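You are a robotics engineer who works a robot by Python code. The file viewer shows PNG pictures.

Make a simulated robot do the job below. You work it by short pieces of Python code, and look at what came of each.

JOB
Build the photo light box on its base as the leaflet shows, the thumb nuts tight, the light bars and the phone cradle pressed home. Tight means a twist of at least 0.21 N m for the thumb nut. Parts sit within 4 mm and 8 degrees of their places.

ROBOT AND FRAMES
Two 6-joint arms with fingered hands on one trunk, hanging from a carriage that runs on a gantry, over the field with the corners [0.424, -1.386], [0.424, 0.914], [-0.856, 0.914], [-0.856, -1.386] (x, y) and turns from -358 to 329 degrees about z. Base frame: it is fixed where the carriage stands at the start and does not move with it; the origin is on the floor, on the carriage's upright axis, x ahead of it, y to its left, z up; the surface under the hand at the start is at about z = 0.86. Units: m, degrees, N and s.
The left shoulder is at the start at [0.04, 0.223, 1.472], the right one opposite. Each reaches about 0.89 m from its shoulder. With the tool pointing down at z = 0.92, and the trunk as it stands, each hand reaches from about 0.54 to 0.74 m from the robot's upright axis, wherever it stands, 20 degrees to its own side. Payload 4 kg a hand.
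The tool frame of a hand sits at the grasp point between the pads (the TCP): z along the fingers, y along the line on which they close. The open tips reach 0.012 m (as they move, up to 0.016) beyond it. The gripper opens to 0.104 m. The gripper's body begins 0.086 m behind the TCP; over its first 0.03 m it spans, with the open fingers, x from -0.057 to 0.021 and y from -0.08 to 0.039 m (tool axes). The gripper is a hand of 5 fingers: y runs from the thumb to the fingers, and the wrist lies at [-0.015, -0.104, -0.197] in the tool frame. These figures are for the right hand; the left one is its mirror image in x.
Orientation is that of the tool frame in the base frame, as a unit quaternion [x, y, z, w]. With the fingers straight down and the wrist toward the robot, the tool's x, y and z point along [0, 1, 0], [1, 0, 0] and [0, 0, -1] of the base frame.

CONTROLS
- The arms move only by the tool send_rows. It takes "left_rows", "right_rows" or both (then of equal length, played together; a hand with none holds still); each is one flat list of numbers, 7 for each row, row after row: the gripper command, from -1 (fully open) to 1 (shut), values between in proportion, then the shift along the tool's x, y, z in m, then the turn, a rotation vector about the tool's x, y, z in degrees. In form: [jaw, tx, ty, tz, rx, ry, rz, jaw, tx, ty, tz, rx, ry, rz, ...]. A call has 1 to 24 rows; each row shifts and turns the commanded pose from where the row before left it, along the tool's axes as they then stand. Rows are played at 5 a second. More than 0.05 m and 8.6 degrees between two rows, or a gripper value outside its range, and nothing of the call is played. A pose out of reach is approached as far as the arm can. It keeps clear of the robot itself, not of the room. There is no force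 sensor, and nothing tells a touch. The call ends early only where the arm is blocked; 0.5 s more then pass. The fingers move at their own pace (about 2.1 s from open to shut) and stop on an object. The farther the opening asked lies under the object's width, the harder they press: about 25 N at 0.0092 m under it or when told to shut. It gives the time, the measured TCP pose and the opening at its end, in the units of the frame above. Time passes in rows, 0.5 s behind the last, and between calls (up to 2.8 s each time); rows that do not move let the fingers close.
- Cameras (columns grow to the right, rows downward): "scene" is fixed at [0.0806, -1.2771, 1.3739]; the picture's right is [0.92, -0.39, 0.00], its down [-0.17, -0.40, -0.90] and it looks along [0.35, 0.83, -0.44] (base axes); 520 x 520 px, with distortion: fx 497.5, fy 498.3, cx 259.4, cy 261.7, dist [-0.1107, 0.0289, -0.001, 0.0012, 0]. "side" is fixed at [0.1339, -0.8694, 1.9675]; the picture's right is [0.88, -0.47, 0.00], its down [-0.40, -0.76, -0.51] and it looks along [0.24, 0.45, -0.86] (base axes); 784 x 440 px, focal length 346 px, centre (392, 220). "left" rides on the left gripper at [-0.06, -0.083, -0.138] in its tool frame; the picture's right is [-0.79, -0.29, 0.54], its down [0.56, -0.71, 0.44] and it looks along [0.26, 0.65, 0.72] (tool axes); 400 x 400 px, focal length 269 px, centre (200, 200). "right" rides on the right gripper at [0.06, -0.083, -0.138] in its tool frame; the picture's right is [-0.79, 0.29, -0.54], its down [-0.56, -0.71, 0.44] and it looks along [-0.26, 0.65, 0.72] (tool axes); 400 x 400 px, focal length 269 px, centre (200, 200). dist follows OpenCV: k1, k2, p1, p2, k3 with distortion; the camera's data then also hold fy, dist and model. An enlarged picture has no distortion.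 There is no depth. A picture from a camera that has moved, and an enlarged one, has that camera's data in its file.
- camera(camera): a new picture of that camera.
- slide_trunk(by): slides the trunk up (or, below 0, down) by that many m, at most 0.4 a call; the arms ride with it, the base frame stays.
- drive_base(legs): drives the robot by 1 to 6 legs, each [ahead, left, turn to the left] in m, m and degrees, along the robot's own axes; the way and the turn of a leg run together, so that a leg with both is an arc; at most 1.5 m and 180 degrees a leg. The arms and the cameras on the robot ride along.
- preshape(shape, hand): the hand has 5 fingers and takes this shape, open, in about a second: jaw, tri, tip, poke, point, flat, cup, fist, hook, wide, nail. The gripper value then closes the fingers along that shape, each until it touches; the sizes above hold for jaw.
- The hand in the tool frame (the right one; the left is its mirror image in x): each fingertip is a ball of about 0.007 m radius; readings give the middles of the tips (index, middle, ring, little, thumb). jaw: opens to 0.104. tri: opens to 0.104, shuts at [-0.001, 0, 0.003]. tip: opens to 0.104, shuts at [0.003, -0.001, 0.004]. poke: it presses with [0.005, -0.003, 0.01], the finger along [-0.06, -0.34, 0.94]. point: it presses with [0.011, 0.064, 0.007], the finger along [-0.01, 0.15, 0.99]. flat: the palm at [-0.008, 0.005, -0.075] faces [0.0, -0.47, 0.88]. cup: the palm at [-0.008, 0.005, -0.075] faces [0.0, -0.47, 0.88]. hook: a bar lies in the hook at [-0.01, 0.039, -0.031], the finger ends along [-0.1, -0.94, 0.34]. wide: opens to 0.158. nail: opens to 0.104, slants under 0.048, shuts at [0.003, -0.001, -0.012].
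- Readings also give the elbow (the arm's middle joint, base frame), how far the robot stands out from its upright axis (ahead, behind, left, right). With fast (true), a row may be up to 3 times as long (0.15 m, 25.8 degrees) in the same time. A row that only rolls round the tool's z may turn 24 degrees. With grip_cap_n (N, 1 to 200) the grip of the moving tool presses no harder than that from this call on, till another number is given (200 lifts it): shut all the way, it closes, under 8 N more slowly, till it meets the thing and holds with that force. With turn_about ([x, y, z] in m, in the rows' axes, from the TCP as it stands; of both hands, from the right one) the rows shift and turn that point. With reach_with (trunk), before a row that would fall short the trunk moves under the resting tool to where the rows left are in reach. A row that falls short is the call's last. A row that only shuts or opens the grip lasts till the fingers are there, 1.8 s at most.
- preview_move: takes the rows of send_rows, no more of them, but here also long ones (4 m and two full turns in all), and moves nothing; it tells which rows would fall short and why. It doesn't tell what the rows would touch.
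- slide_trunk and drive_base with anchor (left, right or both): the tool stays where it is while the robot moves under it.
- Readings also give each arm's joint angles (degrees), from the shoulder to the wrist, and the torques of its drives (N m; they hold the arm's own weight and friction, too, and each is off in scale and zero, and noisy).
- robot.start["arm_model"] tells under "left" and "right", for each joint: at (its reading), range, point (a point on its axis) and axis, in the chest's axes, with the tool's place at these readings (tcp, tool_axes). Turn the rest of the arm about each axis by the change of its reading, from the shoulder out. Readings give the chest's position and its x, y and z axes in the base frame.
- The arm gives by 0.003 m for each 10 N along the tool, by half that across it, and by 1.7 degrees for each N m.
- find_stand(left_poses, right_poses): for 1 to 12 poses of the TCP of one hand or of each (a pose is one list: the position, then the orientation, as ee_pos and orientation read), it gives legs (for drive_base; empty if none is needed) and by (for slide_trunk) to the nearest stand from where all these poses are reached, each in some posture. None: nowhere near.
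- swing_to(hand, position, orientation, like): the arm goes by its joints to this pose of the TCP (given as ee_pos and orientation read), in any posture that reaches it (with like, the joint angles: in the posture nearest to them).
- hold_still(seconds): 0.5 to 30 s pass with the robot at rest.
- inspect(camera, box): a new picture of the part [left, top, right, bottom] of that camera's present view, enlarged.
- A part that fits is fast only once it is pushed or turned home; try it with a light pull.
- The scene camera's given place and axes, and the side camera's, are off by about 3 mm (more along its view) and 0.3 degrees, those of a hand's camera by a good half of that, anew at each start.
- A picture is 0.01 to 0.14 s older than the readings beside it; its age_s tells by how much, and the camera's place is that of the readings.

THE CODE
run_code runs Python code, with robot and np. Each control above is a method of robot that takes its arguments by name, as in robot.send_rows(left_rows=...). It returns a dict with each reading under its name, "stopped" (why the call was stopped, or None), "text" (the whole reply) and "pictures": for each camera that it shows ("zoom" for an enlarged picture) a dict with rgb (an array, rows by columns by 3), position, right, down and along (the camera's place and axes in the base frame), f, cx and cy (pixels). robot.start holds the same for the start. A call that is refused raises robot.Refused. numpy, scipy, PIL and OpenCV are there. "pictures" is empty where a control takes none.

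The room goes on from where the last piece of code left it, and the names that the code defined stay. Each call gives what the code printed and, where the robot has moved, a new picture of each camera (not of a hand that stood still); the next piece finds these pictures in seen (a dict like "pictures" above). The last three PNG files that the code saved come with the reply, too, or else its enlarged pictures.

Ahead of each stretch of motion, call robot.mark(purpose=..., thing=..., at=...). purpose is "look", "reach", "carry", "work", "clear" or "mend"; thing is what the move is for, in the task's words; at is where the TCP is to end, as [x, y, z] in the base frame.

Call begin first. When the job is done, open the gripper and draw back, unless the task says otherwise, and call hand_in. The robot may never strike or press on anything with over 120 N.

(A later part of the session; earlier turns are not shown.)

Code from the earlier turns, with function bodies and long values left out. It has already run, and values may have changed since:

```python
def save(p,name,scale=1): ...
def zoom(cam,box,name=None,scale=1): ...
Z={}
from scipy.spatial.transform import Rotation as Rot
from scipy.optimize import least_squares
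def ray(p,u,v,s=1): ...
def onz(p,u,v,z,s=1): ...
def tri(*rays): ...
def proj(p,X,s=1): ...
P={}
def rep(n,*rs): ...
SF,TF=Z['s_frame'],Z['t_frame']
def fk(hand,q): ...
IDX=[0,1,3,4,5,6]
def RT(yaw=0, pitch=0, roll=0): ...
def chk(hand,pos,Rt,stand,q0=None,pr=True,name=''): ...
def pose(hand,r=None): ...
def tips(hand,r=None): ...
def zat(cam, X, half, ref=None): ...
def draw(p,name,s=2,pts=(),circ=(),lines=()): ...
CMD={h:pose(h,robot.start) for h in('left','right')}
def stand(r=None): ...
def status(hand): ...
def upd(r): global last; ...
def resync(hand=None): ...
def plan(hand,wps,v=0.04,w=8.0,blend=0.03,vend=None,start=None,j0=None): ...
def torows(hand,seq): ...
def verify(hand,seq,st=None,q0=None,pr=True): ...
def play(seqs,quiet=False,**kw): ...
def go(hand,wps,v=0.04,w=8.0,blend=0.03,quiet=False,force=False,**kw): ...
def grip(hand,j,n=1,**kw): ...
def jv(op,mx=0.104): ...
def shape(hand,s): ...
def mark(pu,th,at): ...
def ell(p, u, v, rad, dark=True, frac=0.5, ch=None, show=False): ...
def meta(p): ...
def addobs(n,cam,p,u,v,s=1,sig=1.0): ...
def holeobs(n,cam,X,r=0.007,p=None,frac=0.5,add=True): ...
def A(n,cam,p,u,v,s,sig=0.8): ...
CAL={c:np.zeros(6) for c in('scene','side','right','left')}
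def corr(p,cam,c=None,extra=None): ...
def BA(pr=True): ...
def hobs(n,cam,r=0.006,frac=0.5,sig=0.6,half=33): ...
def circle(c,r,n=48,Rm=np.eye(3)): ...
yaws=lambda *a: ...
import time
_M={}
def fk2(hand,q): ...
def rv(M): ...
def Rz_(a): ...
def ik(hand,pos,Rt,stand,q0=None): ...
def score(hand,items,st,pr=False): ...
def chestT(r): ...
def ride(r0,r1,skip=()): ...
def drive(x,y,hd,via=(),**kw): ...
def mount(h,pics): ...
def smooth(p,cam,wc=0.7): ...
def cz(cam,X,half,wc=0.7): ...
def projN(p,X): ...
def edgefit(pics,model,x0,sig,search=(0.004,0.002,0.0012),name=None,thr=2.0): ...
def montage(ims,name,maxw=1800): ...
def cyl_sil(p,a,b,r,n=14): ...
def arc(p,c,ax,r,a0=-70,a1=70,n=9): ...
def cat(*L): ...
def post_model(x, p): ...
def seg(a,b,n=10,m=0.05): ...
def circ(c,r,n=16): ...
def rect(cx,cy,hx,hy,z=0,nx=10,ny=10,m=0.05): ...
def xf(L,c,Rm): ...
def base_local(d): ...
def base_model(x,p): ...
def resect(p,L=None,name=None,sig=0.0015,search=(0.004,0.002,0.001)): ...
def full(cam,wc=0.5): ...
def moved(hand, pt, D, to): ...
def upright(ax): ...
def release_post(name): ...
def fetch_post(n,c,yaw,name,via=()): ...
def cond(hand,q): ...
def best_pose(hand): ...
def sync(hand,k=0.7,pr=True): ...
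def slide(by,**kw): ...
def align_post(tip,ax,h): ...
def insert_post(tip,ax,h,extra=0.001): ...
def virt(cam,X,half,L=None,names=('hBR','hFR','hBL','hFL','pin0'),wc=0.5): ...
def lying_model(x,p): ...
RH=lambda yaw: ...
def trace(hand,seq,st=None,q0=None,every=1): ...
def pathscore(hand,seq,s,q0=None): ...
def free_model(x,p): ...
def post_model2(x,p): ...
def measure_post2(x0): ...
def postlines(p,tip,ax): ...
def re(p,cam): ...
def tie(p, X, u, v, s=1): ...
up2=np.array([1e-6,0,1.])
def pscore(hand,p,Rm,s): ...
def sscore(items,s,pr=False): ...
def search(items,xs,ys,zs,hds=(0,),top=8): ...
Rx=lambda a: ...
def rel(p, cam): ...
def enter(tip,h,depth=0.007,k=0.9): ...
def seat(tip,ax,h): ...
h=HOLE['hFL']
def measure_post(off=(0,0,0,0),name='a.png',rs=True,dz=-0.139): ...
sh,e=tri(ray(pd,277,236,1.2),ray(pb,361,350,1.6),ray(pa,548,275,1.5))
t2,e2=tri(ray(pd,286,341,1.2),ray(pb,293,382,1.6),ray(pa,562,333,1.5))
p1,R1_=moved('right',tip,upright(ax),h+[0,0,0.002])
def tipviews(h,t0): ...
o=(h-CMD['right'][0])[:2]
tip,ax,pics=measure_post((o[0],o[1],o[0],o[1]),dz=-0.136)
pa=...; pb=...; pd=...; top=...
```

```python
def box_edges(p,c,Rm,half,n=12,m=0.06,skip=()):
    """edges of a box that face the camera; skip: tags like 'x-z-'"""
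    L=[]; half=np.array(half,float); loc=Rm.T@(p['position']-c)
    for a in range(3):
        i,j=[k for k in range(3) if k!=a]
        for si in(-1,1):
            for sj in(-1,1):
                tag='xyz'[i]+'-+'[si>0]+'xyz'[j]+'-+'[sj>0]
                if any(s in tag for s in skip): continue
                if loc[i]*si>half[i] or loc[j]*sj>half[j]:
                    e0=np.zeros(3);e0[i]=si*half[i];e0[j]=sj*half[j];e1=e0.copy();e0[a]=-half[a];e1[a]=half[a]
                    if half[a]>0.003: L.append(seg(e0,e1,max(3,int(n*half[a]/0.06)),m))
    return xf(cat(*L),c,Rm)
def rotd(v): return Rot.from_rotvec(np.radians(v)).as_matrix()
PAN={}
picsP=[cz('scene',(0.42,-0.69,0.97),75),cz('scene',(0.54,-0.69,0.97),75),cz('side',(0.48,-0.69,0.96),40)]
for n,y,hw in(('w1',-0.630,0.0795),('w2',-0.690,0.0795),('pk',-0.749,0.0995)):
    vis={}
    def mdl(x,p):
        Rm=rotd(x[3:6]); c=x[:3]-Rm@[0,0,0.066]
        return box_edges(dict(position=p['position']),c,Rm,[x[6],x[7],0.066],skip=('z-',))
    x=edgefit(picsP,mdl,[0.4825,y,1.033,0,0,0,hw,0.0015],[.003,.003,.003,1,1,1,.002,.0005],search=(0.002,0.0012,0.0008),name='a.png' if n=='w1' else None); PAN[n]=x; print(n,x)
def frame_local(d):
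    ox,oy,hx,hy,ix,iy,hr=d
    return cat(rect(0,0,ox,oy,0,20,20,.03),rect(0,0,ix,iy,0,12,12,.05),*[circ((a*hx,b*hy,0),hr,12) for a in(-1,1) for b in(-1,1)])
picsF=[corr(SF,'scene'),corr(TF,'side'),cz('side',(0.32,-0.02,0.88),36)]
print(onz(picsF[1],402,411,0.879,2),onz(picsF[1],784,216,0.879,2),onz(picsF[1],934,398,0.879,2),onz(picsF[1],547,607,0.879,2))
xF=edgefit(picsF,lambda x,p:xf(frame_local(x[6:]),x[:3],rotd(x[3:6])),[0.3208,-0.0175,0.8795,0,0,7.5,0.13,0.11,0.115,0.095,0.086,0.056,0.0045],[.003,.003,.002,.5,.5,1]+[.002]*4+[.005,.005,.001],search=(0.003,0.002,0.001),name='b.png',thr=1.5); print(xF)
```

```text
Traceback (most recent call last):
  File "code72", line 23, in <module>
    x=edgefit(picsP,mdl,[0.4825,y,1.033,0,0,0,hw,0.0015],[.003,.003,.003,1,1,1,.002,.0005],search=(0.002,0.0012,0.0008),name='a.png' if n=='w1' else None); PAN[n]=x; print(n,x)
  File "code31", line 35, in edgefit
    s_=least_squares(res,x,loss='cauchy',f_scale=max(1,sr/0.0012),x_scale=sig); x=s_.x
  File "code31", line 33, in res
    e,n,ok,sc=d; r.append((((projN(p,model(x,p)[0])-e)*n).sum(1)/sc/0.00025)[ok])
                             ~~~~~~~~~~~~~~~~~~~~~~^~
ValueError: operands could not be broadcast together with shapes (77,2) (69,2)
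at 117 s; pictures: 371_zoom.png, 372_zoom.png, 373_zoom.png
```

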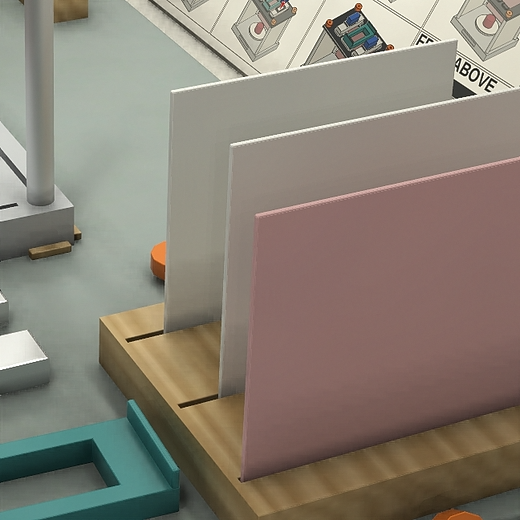

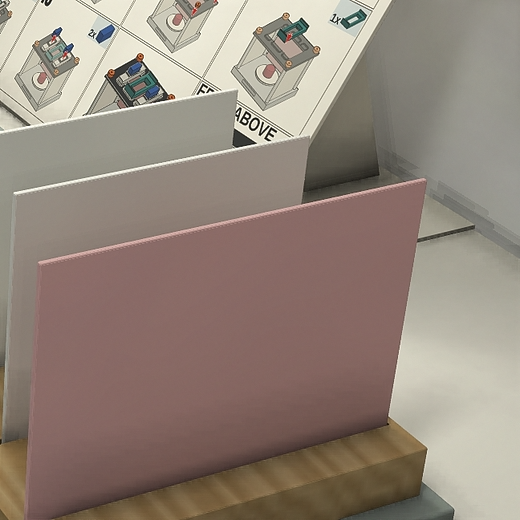

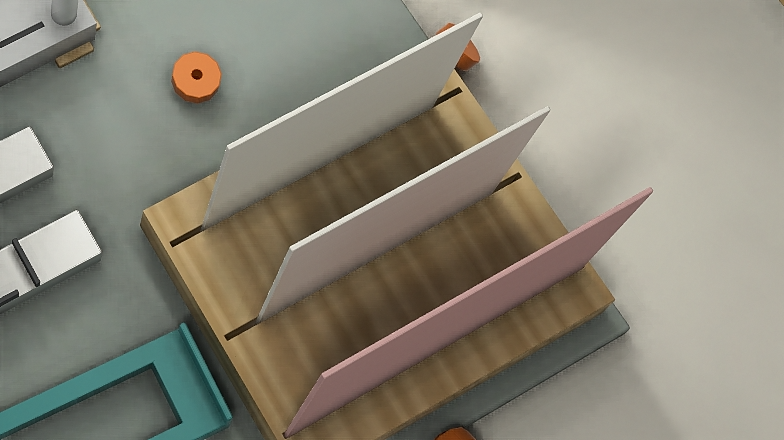

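```python
def box_tags(p,c,Rm,half,sil=True,skip=()):
    loc=Rm.T@(p['position']-c); T_=[]
    for a in range(3):
        i,j=[k for k in range(3) if k!=a]
        for si in(-1,1):
            for sj in(-1,1):
                tag='xyz'[i]+'-+'[si>0]+'xyz'[j]+'-+'[sj>0]; vi=loc[i]*si>half[i]; vj=loc[j]*sj>half[j]
                if any(s in tag for s in skip) or half[a]<0.003: continue
                if (vi!=vj) or (vi and vj and not sil): T_.append((a,i,j,si,sj,max(4,int(half[a]/0.004))))
    return T_
def box_pts(T_,c,Rm,half,m=0.05):
    L=[]
    for a,i,j,si,sj,n in T_:
        e0=np.zeros(3);e0[i]=si*half[i];e0[j]=sj*half[j];e1=e0.copy();e0[a]=-half[a];e1[a]=half[a]; L.append(seg(e0,e1,n,m))
    return xf(cat(*L),c,Rm)
def fit_box(pics,c0,R0,half,sig=(.003,.003,.003,1,1,1),hs=(1e-5,)*3,search=(0.002,0.0012,0.0008),name=None,sil=True,skip=(),piv=(0,0,0),thr=2.0):
    c0=np.array(c0,float); piv=np.array(piv,float); tg={id(p):box_tags(p,c0,R0,half,sil,skip) for p in pics}; pv=c0+R0@piv
    def ps(x):
        Rm=rotd(x[3:6])@R0; return pv+x[:3]-Rm@piv,Rm,x[6:9]
    x=edgefit(pics,lambda x,p:box_pts(tg[id(p)],*ps(x)),np.r_[np.zeros(6),half],list(sig)+list(hs),search=search,name=name,thr=thr)
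    return ps(x)
for n,y,hw in(('w1',-0.630,0.0795),('w2',-0.690,0.0795),('pk',-0.749,0.0995)):
    c,Rm,hf=fit_box(picsP,[0.4825,y,0.967],np.eye(3),[hw,0.0015,0.066],hs=(.002,1e-4,1e-5),skip=('z-',),piv=(0,0,0.066),name='a.png' if n=='w1' else None)
    PAN[n]=(c+Rm@[0,0,hf[2]],Rm,hf); print(n,PAN[n][0],np.degrees(rv(Rm)),hf)
def frame_local(d):
    ox,oy,hx,hy,ix,iy,hr=d
    return cat(rect(0,0,ox,oy,0,20,20,.03),rect(0,0,ix,iy,0,12,12,.05),*[circ((a*hx,b*hy,0),hr,12) for a in(-1,1) for b in(-1,1)])
picsF=[corr(SF,'scene'),corr(TF,'side')]
print(onz(picsF[1],402,411,0.879,2),onz(picsF[1],784,216,0.879,2),onz(picsF[1],934,398,0.879,2),onz(picsF[1],547,607,0.879,2))
xF=edgefit(picsF,lambda x,p:xf(frame_local(x[6:]),x[:3],rotd(x[3:6])),[0.3208,-0.0165,0.8795,0,0,7.5,0.13,0.11,0.115,0.095,0.086,0.056,0.0045],[.003,.003,.002,.5,.5,1]+[.002]*4+[.005,.005,.001],search=(0.003,0.002,0.001),name='b.png',thr=1.5); print(xF)
```

```text
edges 37 / 51 inl 37 med mm 0.08
  edges 20 / 51 inl 17 med mm 0.09
  edges 50 / 51 inl 50 med mm 0.04
w1 [ 0.4823 -0.6311  1.0329] [-0.0749  0.0799 -0.0092] [0.0795 0.0015 0.066 ]
  edges 34 / 51 inl 33 med mm 0.04
  edges 38 / 51 inl 37 med mm 0.04
  edges 50 / 51 inl 50 med mm 0.04
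w2 [ 0.4822 -0.691   1.0328] [-0.1101  0.0651 -0.0037] [0.0795 0.0015 0.066 ]
  edges 32 / 56 inl 32 med mm 0.04
  edges 56 / 56 inl 56 med mm 0.03
  edges 56 / 56 inl 55 med mm 0.04
pk [ 0.482  -0.7509  1.0328] [-0.0701  0.0501 -0.0321] [0.0993 0.0015 0.066 ]
[0.2189 0.029  0.879 ] [0.3861 0.0492 0.879 ] [ 0.4005 -0.0603  0.879 ] [ 0.234  -0.0811  0.879 ]
  edges 93 / 176 inl 70 med mm 0.11
  edges 108 / 176 inl 92 med mm 0.06
[ 0.3187 -0.0176  0.8796 -0.0438 -0.0431  7.4328  0.1281  0.1124  0.1149  0.0955  0.0866  0.0524  0.0055]
at 117 s; pictures: a.png, b.png
```

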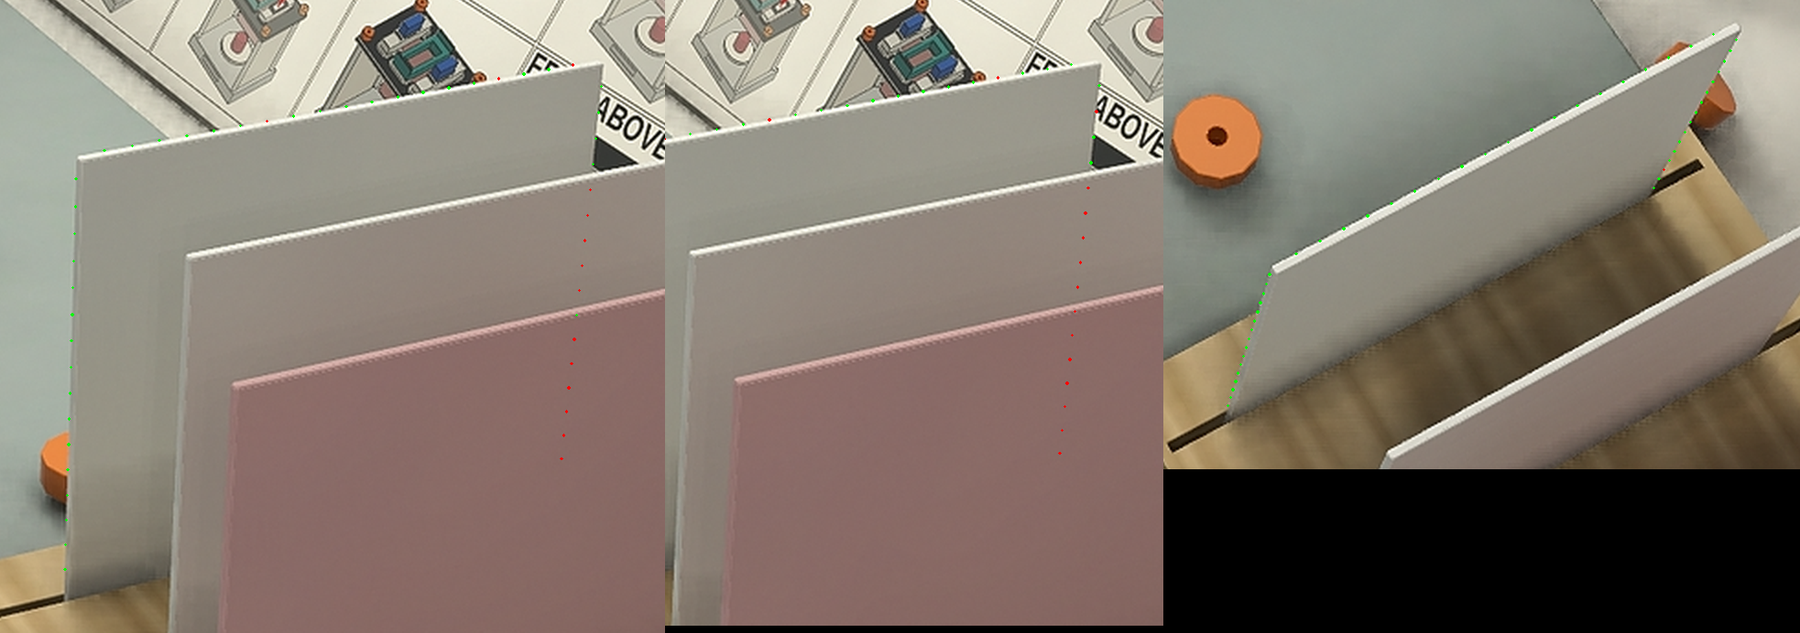

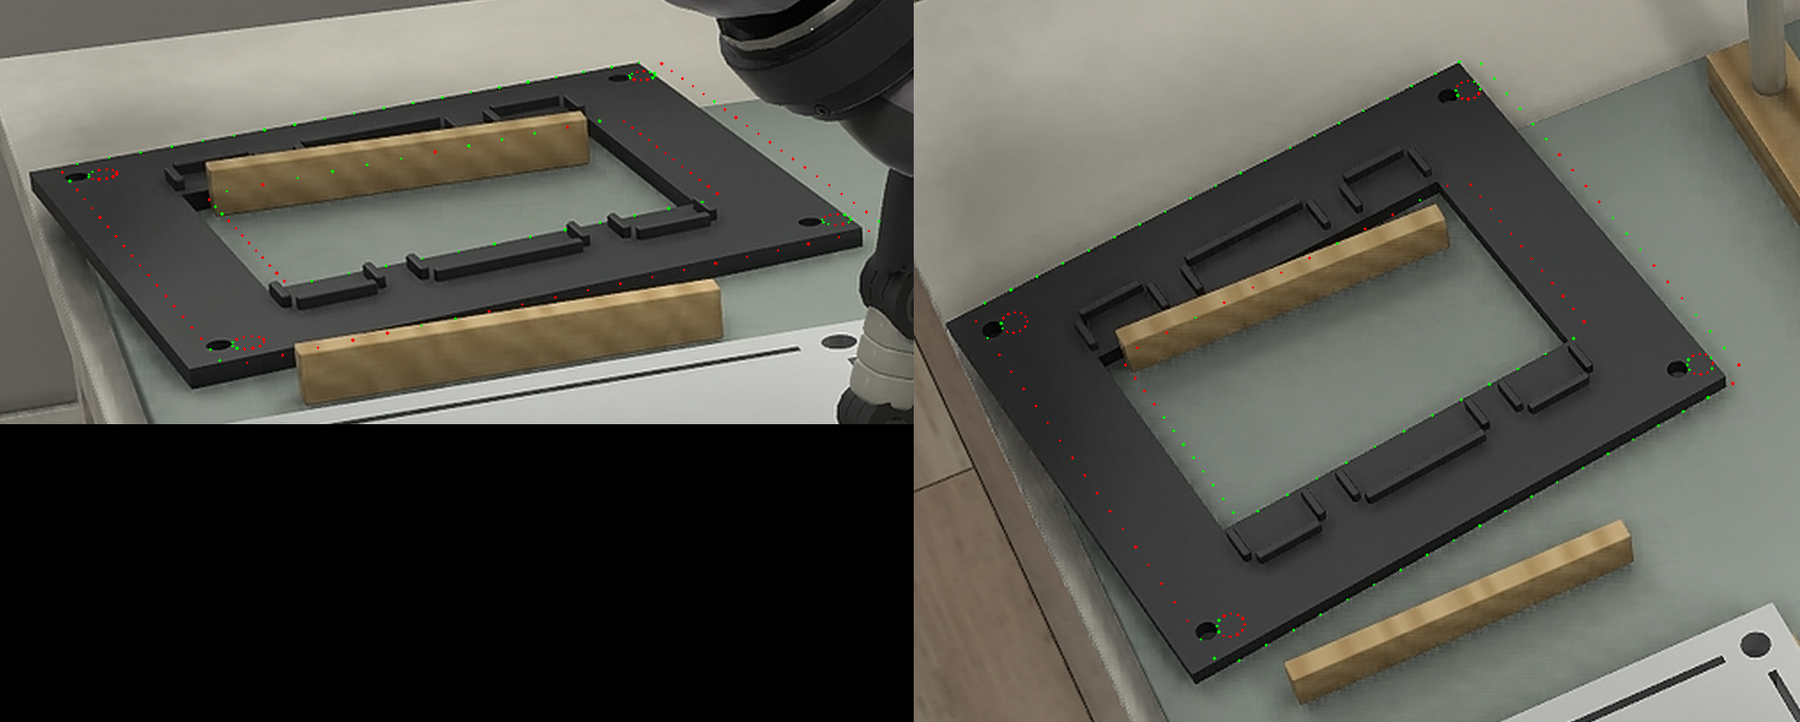

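```python
c0=np.mean([P[n] for n in('f1','f2','f3','f4')],0)
xF=edgefit(picsF,lambda x,p:xf(frame_local(x[6:]),x[:3],rotd(x[3:6])),[c0[0],c0[1],0.8795,0,0,7.5,0.13,0.11,0.115,0.095,0.084,0.055,0.0045],[.003,.003,.002,.5,.5,1]+[.002]*4+[.005,.005,.001],search=(0.002,0.0012,0.0008),name='b.png',thr=1.5); print(xF)
y9=yaws(90); ym=yaws(-90)
w1=('w1','right',[(.482,-.631,1.02),(.482,-.631,1.065)],y9); w2=('w2','right',[(.482,-.691,1.02),(.482,-.691,1.065)],y9); pk=('pk','right',[(.482,-.751,1.02),(.482,-.751,1.065)],y9)
sL=('sL','right',[(.303,-.246,1.02),(.303,-.246,1.085),(.303,-.36,1.105)],y9); sR=('sR','right',[(.303,-.476,1.02),(.303,-.476,1.085)],y9); sB=('sB','right',[(.398,-.361,1.02),(.398,-.361,1.085)],yaws(0))
for nm,it in (('all',[sL,pk,w1,sR,sB]),('L',[sL,w1]),('B',[sB,pk]),('R',[sR,w2]),('BR',[sB,pk,sR,w2])):
    print(nm); search(it,(0.03,-0.03,-0.09,-0.15),(0.0,-0.07,-0.14,-0.21,-0.28),(1.46,1.54),(0,15,30),top=5)
```

```text
edges 175 / 176 inl 171 med mm 0.07
  edges 174 / 176 inl 163 med mm 0.07
[ 0.309  -0.0161  0.8794  0.0274  0.061   7.5306  0.1299  0.1097  0.1149  0.0948  0.0849  0.0549  0.004 ]
all
[(-1.0, 0.03, 0.0, 30.0, 1.54), (-1.0, 0.03, 0.0, 30.0, 1.46), (-1.0, 0.03, 0.0, 15.0, 1.54), (-1.0, 0.03, 0.0, 15.0, 1.46), (-1.0, 0.03, 0.0, 0.0, 1.54)]
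   sL [-1 90]
   pk [-1 90]
   w1 [-1 90]
   sR [-1 90]
   sB [-1  0]
L
[(0.09, -0.15, -0.28, 30.0, 1.54), (0.08, -0.09, -0.28, 30.0, 1.54), (0.08, -0.15, -0.28, 30.0, 1.46), (0.07, -0.03, -0.21, 15.0, 1.54), (0.05, -0.03, -0.14, 15.0, 1.54)]
   sL [ 0.17 90.  ]
   w1 [ 0.09 90.  ]
B
[(0.11, -0.03, -0.28, 30.0, 1.54), (0.07, 0.03, -0.21, 30.0, 1.54), (0.07, -0.09, -0.28, 30.0, 1.46), (0.06, -0.03, -0.21, 15.0, 1.46), (0.03, 0.03, -0.21, 15.0, 1.54)]
   sB [0.11 0.  ]
   pk [ 0.11 90.  ]
R
[(0.13, 0.03, -0.21, 0.0, 1.54), (0.11, -0.03, -0.28, 15.0, 1.54), (0.1, -0.09, -0.28, 15.0, 1.46), (0.09, 0.03, -0.28, 0.0, 1.54), (0.06, -0.03, -0.28, 0.0, 1.54)]
   sR [ 0.14 90.  ]
   w2 [ 0.13 90.  ]
BR
[(-1.0, 0.03, 0.0, 30.0, 1.54), (-1.0, 0.03, 0.0, 30.0, 1.46), (-1.0, 0.03, 0.0, 15.0, 1.54), (-1.0, 0.03, 0.0, 15.0, 1.46), (-1.0, 0.03, 0.0, 0.0, 1.54)]
   sB [-1  0]
   pk [-1 90]
   sR [-1 90]
   w2 [-1 90]
at 117 s; pictures: b.png
```

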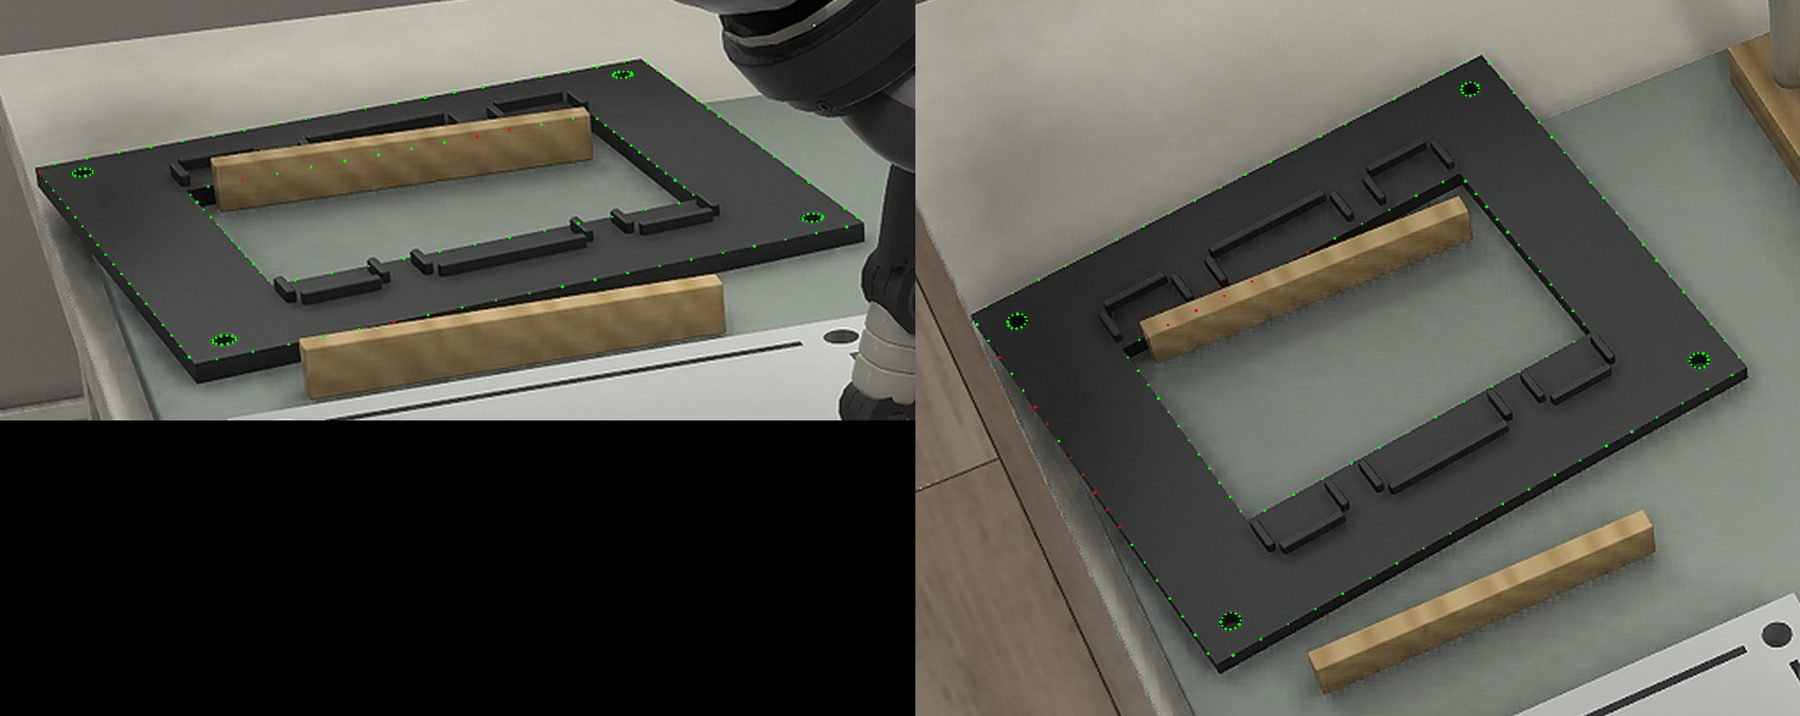

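```python
from scipy.optimize import minimize
def soft(hand,p,Rm,s):
    q,e,pts=ik(hand,p,Rm,s); rg=_M[hand][7]; mg=min(min(q[k]-rg[k,0],rg[k,1]-q[k]) for k in IDX)
    if e>0.01 and mg>=0: return -e
    return min(mg/100,cond(hand,q))
def opt(items,s0,lim=((-0.5,0.06),(-1,0.5),(-50,60),(1.30,1.545)),pr=True,it=250):
    sc=np.array([.1,.1,15,.08])
    def f(u):
        s=np.clip(u*sc,[l[0] for l in lim],[l[1] for l in lim])
        return -min(soft(h,p,Rm,s) for h,p,Rm in items)+np.abs(u-s/sc).sum()*0.05
    u0=np.array(s0)/sc; r=minimize(f,u0,method='Nelder-Mead',options=dict(maxfev=it,initial_simplex=np.vstack([u0,u0+np.eye(4)*[1,1,1,-1]*0.7]),xatol=.03,fatol=.003))
    s=np.clip(r.x*sc,[l[0] for l in lim],[l[1] for l in lim])
    if pr: print(round(-r.fun,2),np.round(s,2))
    return s
def its(hand,yaw,roll,names):
    D={'w1':[(.482,-.631,1.02),(.482,-.631,1.06)],'w2':[(.482,-.691,1.02),(.482,-.691,1.06)],'pk':[(.482,-.751,1.02),(.482,-.751,1.06)],'sL':[(.303,-.246,1.02),(.303,-.33,1.10)],'sR':[(.303,-.476,1.02),(.303,-.476,1.07)],'sB':[(.398,-.361,1.02),(.398,-.361,1.07)]}
    return [(hand,p,RT(0 if n=='sB' else yaw,0,roll)) for n in names for p in D[n]]
t=time.time()
for hand,yaw,s0 in(('right',90,(-0.1,-0.3,25,1.52)),('right',-90,(0.0,0.1,-35,1.52)),('left',-90,(-0.05,-0.6,-10,1.52))):
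    for names in(['w1','sL'],['pk','sB'],['w2','sR'],['w1','sL','pk','sB','sR']):
        print(hand,yaw,names,end=' '); opt(its(hand,yaw,0,names),s0,it=120)
print(time.time()-t)
```

```text
right 90 ['w1', 'sL'] 0.21 [-0.24 -0.56 47.17  1.5 ]
right 90 ['pk', 'sB'] 0.13 [-0.11 -0.37 34.81  1.54]
right 90 ['w2', 'sR'] 0.26 [-0.15 -0.55 36.01  1.54]
right 90 ['w1', 'sL', 'pk', 'sB', 'sR'] 0.13 [-0.1  -0.36 34.73  1.54]
right -90 ['w1', 'sL'] -0.04 [ -0.12   0.19 -27.12   1.5 ]
right -90 ['pk', 'sB'] -0.04 [ -0.04   0.12 -31.39   1.49]
right -90 ['w2', 'sR'] -0.04 [ -0.01   0.1  -24.87   1.51]
right -90 ['w1', 'sL', 'pk', 'sB', 'sR'] -0.04 [ -0.11   0.16 -21.92   1.52]
left -90 ['w1', 'sL'] 0.22 [-0.11 -0.71 -8.09  1.54]
left -90 ['pk', 'sB'] 0.22 [ -0.14  -0.58 -30.85   1.54]
left -90 ['w2', 'sR'] 0.24 [ -0.15  -0.62 -24.61   1.54]
left -90 ['w1', 'sL', 'pk', 'sB', 'sR'] 0.17 [-0.15 -0.76 -9.95  1.49]
38.533754110336304
at 117 s; pictures: none, as the robot has not moved
```

```python
IT=its('left',-90,0,['w1','w2','sL','pk','sB','sR'])
for s in[(-0.15,-0.76,-10,1.49),(-0.15,-0.76,-10,1.46),(-0.14,-0.70,-17,1.46),(-0.14,-0.70,-17,1.52),(-0.17,-0.74,-12,1.46)]:
    print(s,[round(float(soft(h_,p_,R_,s)),2) for h_,p_,R_ in IT])
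s=stand(); c=np.array([s[0],s[1],s[3]])
parkR=c+[0.17,-0.36,-0.60]; trL=c+[0.47,0.25,-0.33]
cR=CMD['right'][0]
seqR=plan('right',[(cR+[0,0,0.056],None,jv(0.036),0.02),(cR+[-0.11,0.03,0.04],),(parkR,RT(-20))],v=0.045,blend=0.02); trace('right',seqR,every=3)
seqL=plan('left',[(trL,RT(-60))]); trace('left',seqL,every=3)
```

```text
(-0.15, -0.76, -10, 1.49) [0.22, 0.18, 0.22, 0.2, 0.17, 0.16, 0.18, 0.18, 0.36, 0.28, 0.27, 0.27]
(-0.15, -0.76, -10, 1.46) [0.19, 0.14, 0.22, 0.16, 0.17, 0.12, 0.18, 0.18, 0.31, 0.23, 0.27, 0.24]
(-0.14, -0.7, -17, 1.46) [0.2, 0.15, 0.22, 0.16, 0.07, -0.78, 0.19, 0.19, 0.23, 0.1, 0.23, 0.15]
(-0.14, -0.7, -17, 1.52) [0.27, 0.22, 0.25, 0.24, 0.18, -0.13, 0.19, 0.19, 0.35, 0.25, 0.31, 0.24]
(-0.17, -0.74, -12, 1.46) [0.22, 0.17, 0.21, 0.19, 0.18, 0.13, 0.19, 0.18, 0.33, 0.25, 0.27, 0.25]
0 [ 0.208 -0.245  1.043] [-12  27 120  -6 -82  56] e0.00 mg24 c0.27 elb [-0.19 -0.18  1.15] wr [ 0.12 -0.18  1.24]
3 [ 0.17  -0.234  1.084] [-19  34 132  -3 -89  63] e0.00 mg12 c0.16 elb [-0.22 -0.22  1.18] wr [ 0.08 -0.16  1.28]
6 [ 0.071 -0.203  1.026] [-43  30 135 -14 -70  67] e0.00 mg9 c0.16 elb [-0.33 -0.19  1.22] wr [-0.02 -0.14  1.22]
9 [ 0.01  -0.175  0.916] [-50  17 118 -21 -40  56] e0.00 mg16 c0.27 elb [-0.38 -0.13  1.23] wr [-0.09 -0.14  1.11]
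11 [-0.02  -0.161  0.86 ] [-50  13 107 -24 -26  52] e0.00 mg16 c0.19 elb [-0.39 -0.1   1.22] wr [-0.12 -0.14  1.06]
0 [0.396 0.611 1.085] [ 22  24  92  26 -77  -3] e0.00 mg38 c0.40 elb [-0.    0.56  1.18] wr [0.29 0.63 1.28]
3 [0.349 0.546 1.103] [ 17  25 106  40 -86 -16] e0.00 mg29 c0.35 elb [-0.03  0.57  1.17] wr [0.26 0.61 1.3 ]
6 [0.303 0.482 1.121] [ 16  23 116  50 -97 -28] e0.00 mg18 c0.30 elb [-0.04  0.56  1.16] wr [0.25 0.57 1.32]
8 [0.28  0.449 1.13 ] [  16   20  119   54 -104  -33] e0.00 mg11 c0.28 elb [-0.03  0.54  1.16] wr [0.24 0.55 1.33]
at 117 s; pictures: none, as the robot has not moved
```

```python
mark('clear','fourth post',parkR)
grip('right',jv(0.032),2,quiet=True,grip_cap_n=200)
trL=c+[0.52,0.25,-0.37]
seqR=plan('right',[(cR+[0,0,0.056],None,jv(0.036),0.02),(cR+[-0.10,0.02,0.045],),(parkR+[0.02,0,0.03],RT(-20),jv(0.05))],v=0.045,blend=0.02)
seqL=plan('left',[(trL,RT(-65))],v=0.025,w=6); assert verify('right',seqR)[0] and verify('left',seqL)[0]
play({'right':seqR,'left':seqL},quiet=True)
mark('reach','first white panel',(0.482,-0.631,1.02))
shape('left','tri'); slide(0.04); drive(-0.15,-0.76,-10); sync('left',0.9); sync('right',0.9)
```

```text
verify right rows 11 margin 6.1 err 0.0 min|q6| 33 max step 12 end q [-50.  15.   0. 114. -19. -33.  47.]
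verify left rows 12 margin 12.7 err 0.0 min|q6| 77 max step 4 end q [  23.   15.    0.  102.   49. -102.  -48.]
0.1037 [[-0.0103, 0.0591, 0.0035], [0.01, 0.0599, 0.0035], [0.0259, -0.0068, -0.0529], [0.0418, -0.0112, -0.0565], [-0.0001, -0.0586, 0.002]]
stand [-0.19    0.1986 -0.0802  1.4982] None
stand [ -0.1617  -0.7639 -10.9178   1.4982] [[0.9819, -0.1894, -0.0001], [0.1894, 0.9819, 0.0001], [0.0001, -0.0002, 1.0]] [-0.1629, -0.763, -10.9]
left pos [ 0.3959 -0.6135  1.1304] err mm [-0.3  2.6  2.1] rot err [-0.12 -0.02  0.2 ] open 0.1037 | stop None t 129.0
  q [22.3, 15.2, 0.0, 103.0, 49.7, -102.2, -47.3] tq [14.08, 4.12, -1.2, 8.23, -0.07, 0.43, 0.03] chest [-0.1617, -0.7639, 1.4982]
right pos [-0.0427 -1.1535  0.9317] err mm [-0.1 -0.3  3.5] rot err [ 0.15 -0.05 -0.18] open 0.0494 | stop None t 129.0
  q [-50.3, 15.5, 0.0, 114.8, -18.6, -33.6, 47.6] tq [-5.04, 2.88, 0.22, 6.8, -1.03, 0.51, 0.04] chest [-0.1617, -0.7639, 1.4982]
sync left [[-0.3, 2.6, 2.1], [-0.9, 2.5, 1.9], [-0.8, 1.4, 1.1]] [-0.07 -0.14  0.11]
sync right [[-0.1, -0.3, 3.5], [-0.4, -1.4, 2.5], [1.3, -0.5, 2.5]] [ 0.08 -0.01 -0.1 ]
at 129 s; pictures: scene, right, left, side
```

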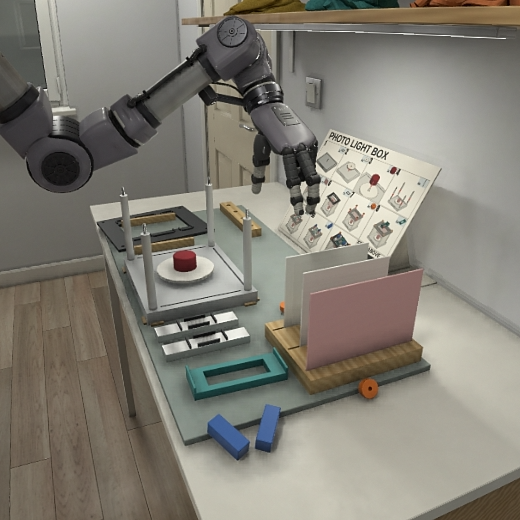

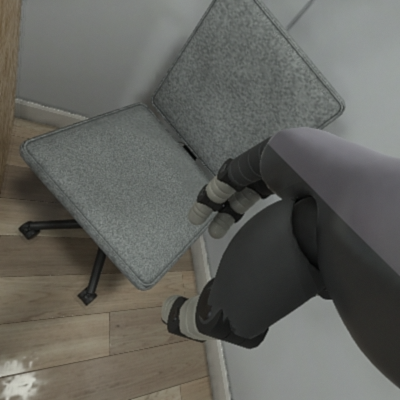

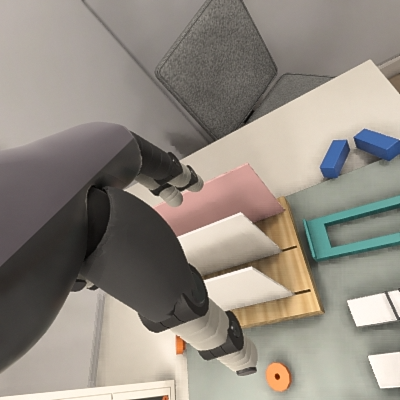

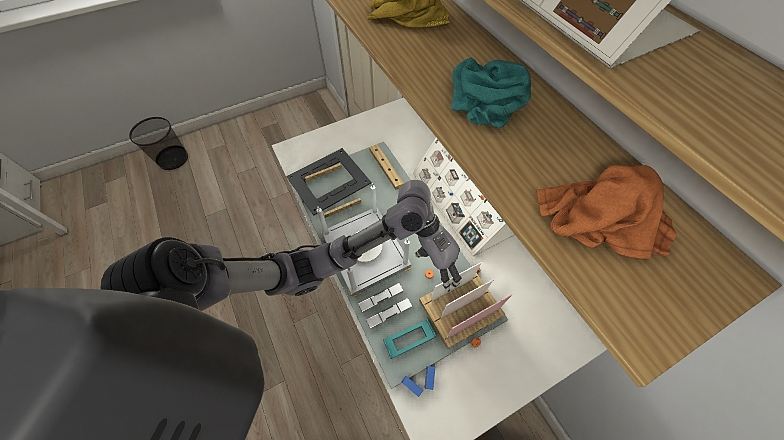

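```python
LO=[]
def fitleft():
    def res(c):
        r=[c/np.array([.0017,.0017,.003]+[np.radians(.17)]*3)]
        for m,X,uv in LO:
            q=corr(m,'left',c); r.append((proj(q,X)-uv)*((X-q['position'])@q['along'])/q['f']/0.0008)
        return np.concatenate(r)
    s=least_squares(res,CAL['left'],x_scale=1e-3,loss='soft_l1'); CAL['left']=s.x; print(np.round(s.x[:3]*1e3,1),np.round(np.degrees(s.x[3:]),2),'rms mm',np.round(np.sqrt(np.mean(s.fun[6:]**2))*0.8,2))
p=cz('left',(0.37,-0.64,0.89),100,0.5); Z['l1']=p; draw(p,'a.png',2.8,pts=[P[n] for n in('rk1','rk2','nut2','cw1','cw2','cw3','cw4','b1d','b2c')])
p=cz('left',(0.27,-0.81,0.88),50,0.5); Z['l2']=p; draw(p,'b.png',2.5)
p=cz('left',(0.6,-0.59,0.88),35,0.5); Z['l3']=p; draw(p,'c.png',2)
```

```text
at 129 s; pictures: a.png, b.png, c.png
```

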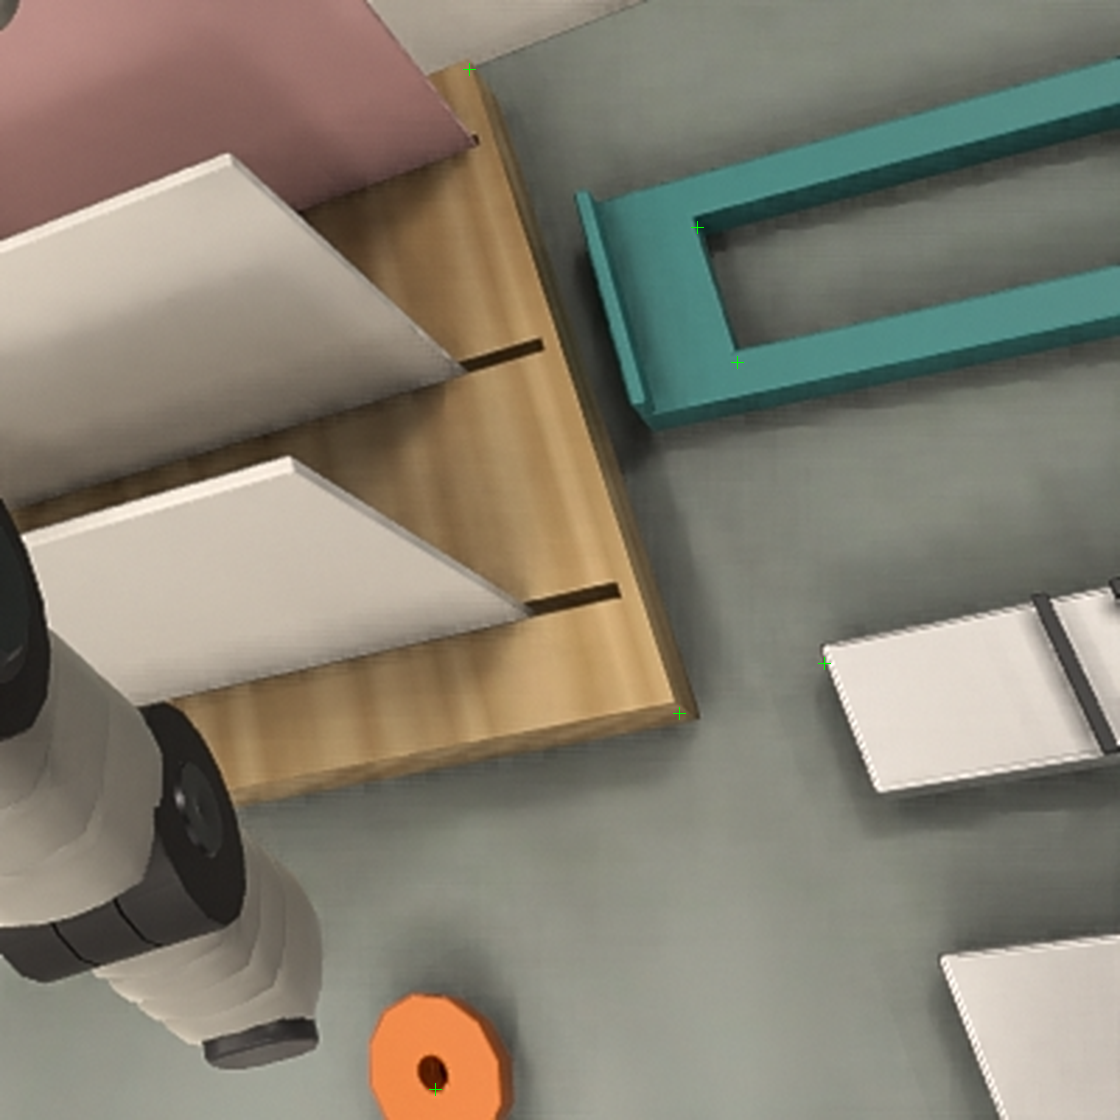

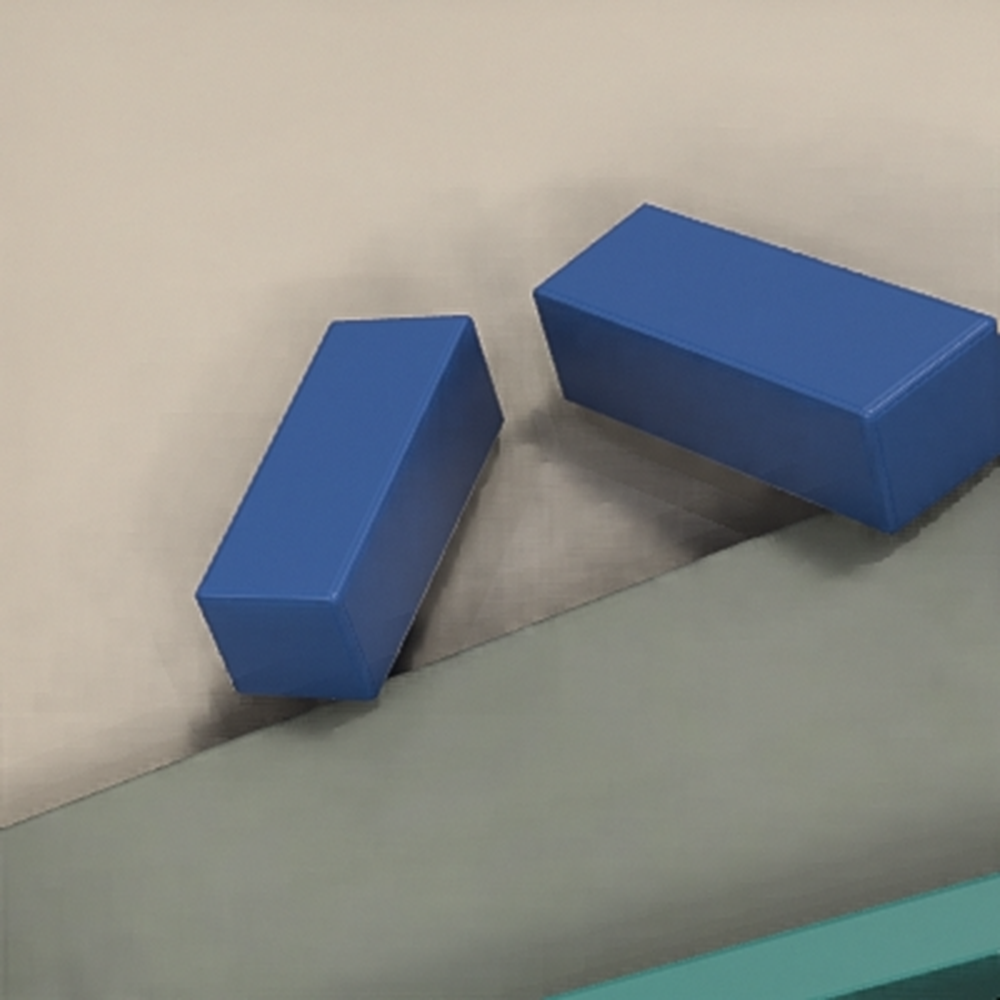

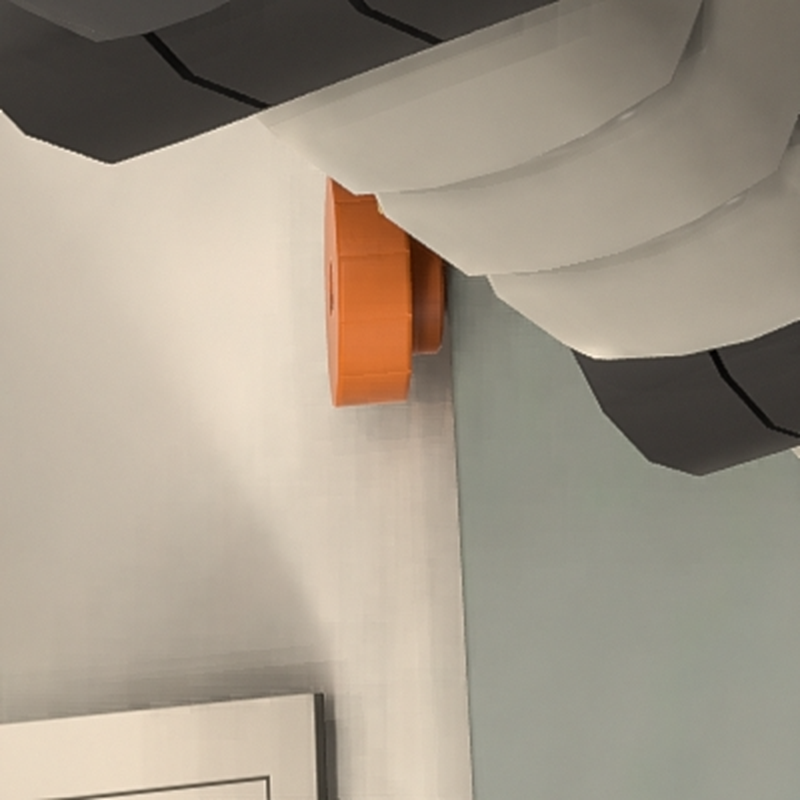

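```python
m=Z['l1']['raw']
pc=lambda n:(PAN[n][0]+PAN[n][1]@[-PAN[n][2][0],-0.0015,0])
for X,u,v in[(P['rk1'],675,702),(P['rk2'],469,61),(P['nut2'],432.5,1073),(P['cw3'],692,217),(P['cw4'],736,350),(pc('w1'),291,455),(pc('w2'),229,152),(P['b1d'],1000,1125)][:7]:
    LO.append((m,X,np.array([u,v])/2.8))
fitleft()
w=PAN['w1'][0]; gP=np.array([w[0],w[1],w[2]-0.013])
go('left',[((0.44,-0.622,1.075),RT(-86),jv(0.06)),(gP+[0,0,0.038],RT(-90),jv(0.024))],v=0.02); sync('left',0.8)
p=cz('left',gP+[-0.03,0,0],130,0.5); Z['l1']=p
T_=lambda c,Rm,hf:[[c+Rm@(np.array(a)*hf),c+Rm@(np.array(b)*hf)] for a,b in[((-1,-1,1),(1,-1,1)),((-1,1,1),(1,1,1)),((-1,-1,-1),(1,-1,-1)),((-1,1,-1),(1,1,-1)),((-1,-1,1),(-1,1,1)),((1,-1,1),(1,1,1)),((-1,-1,-1),(-1,1,-1)),((1,-1,-1),(1,1,-1))]+[((a,b,-1),(a,b,1)) for a in(-1,1) for b in(-1,1)]]
boxlines=T_
draw(p,'a.png',2.5,lines=boxlines(w-[0,0,.066],np.eye(3),PAN['w1'][2]),circ=[(t,.007) for t in tips('left')[[0,1,4]]])
p=cz('scene',gP+[0,0,0.03],50); draw(p,'b.png',2,circ=[(t,.007) for t in tips('left')[[0,1,4]]])
```

```text
[-0. -0.  0.] [-0.  0. -0.] rms mm 2.08
verify left rows 7 margin 13.1 err 0.0 min|q6| 94 max step 9 end q [ 43.   9.   0.  57.  44. -94. -79.]
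left pos [ 0.4824 -0.6301  1.0579] err mm [ 0.1  1.  -0. ] rot err [-0.11 -0.23  0.11] open 0.0254 | stop None t 130.8
  q [42.0, 9.1, 0.0, 57.9, 43.8, -94.3, -79.1] tq [18.44, 2.06, -0.62, 9.54, -0.05, -0.16, -0.06] chest [-0.1616, -0.7642, 1.4982]
sync left [[0.1, 1.0, -0.0], [-0.9, -0.1, -1.0], [0.6, 0.3, -0.4]] [-0.11 -0.26  0.1 ]
at 131 s; pictures: scene, left, side, a.png, b.png
```

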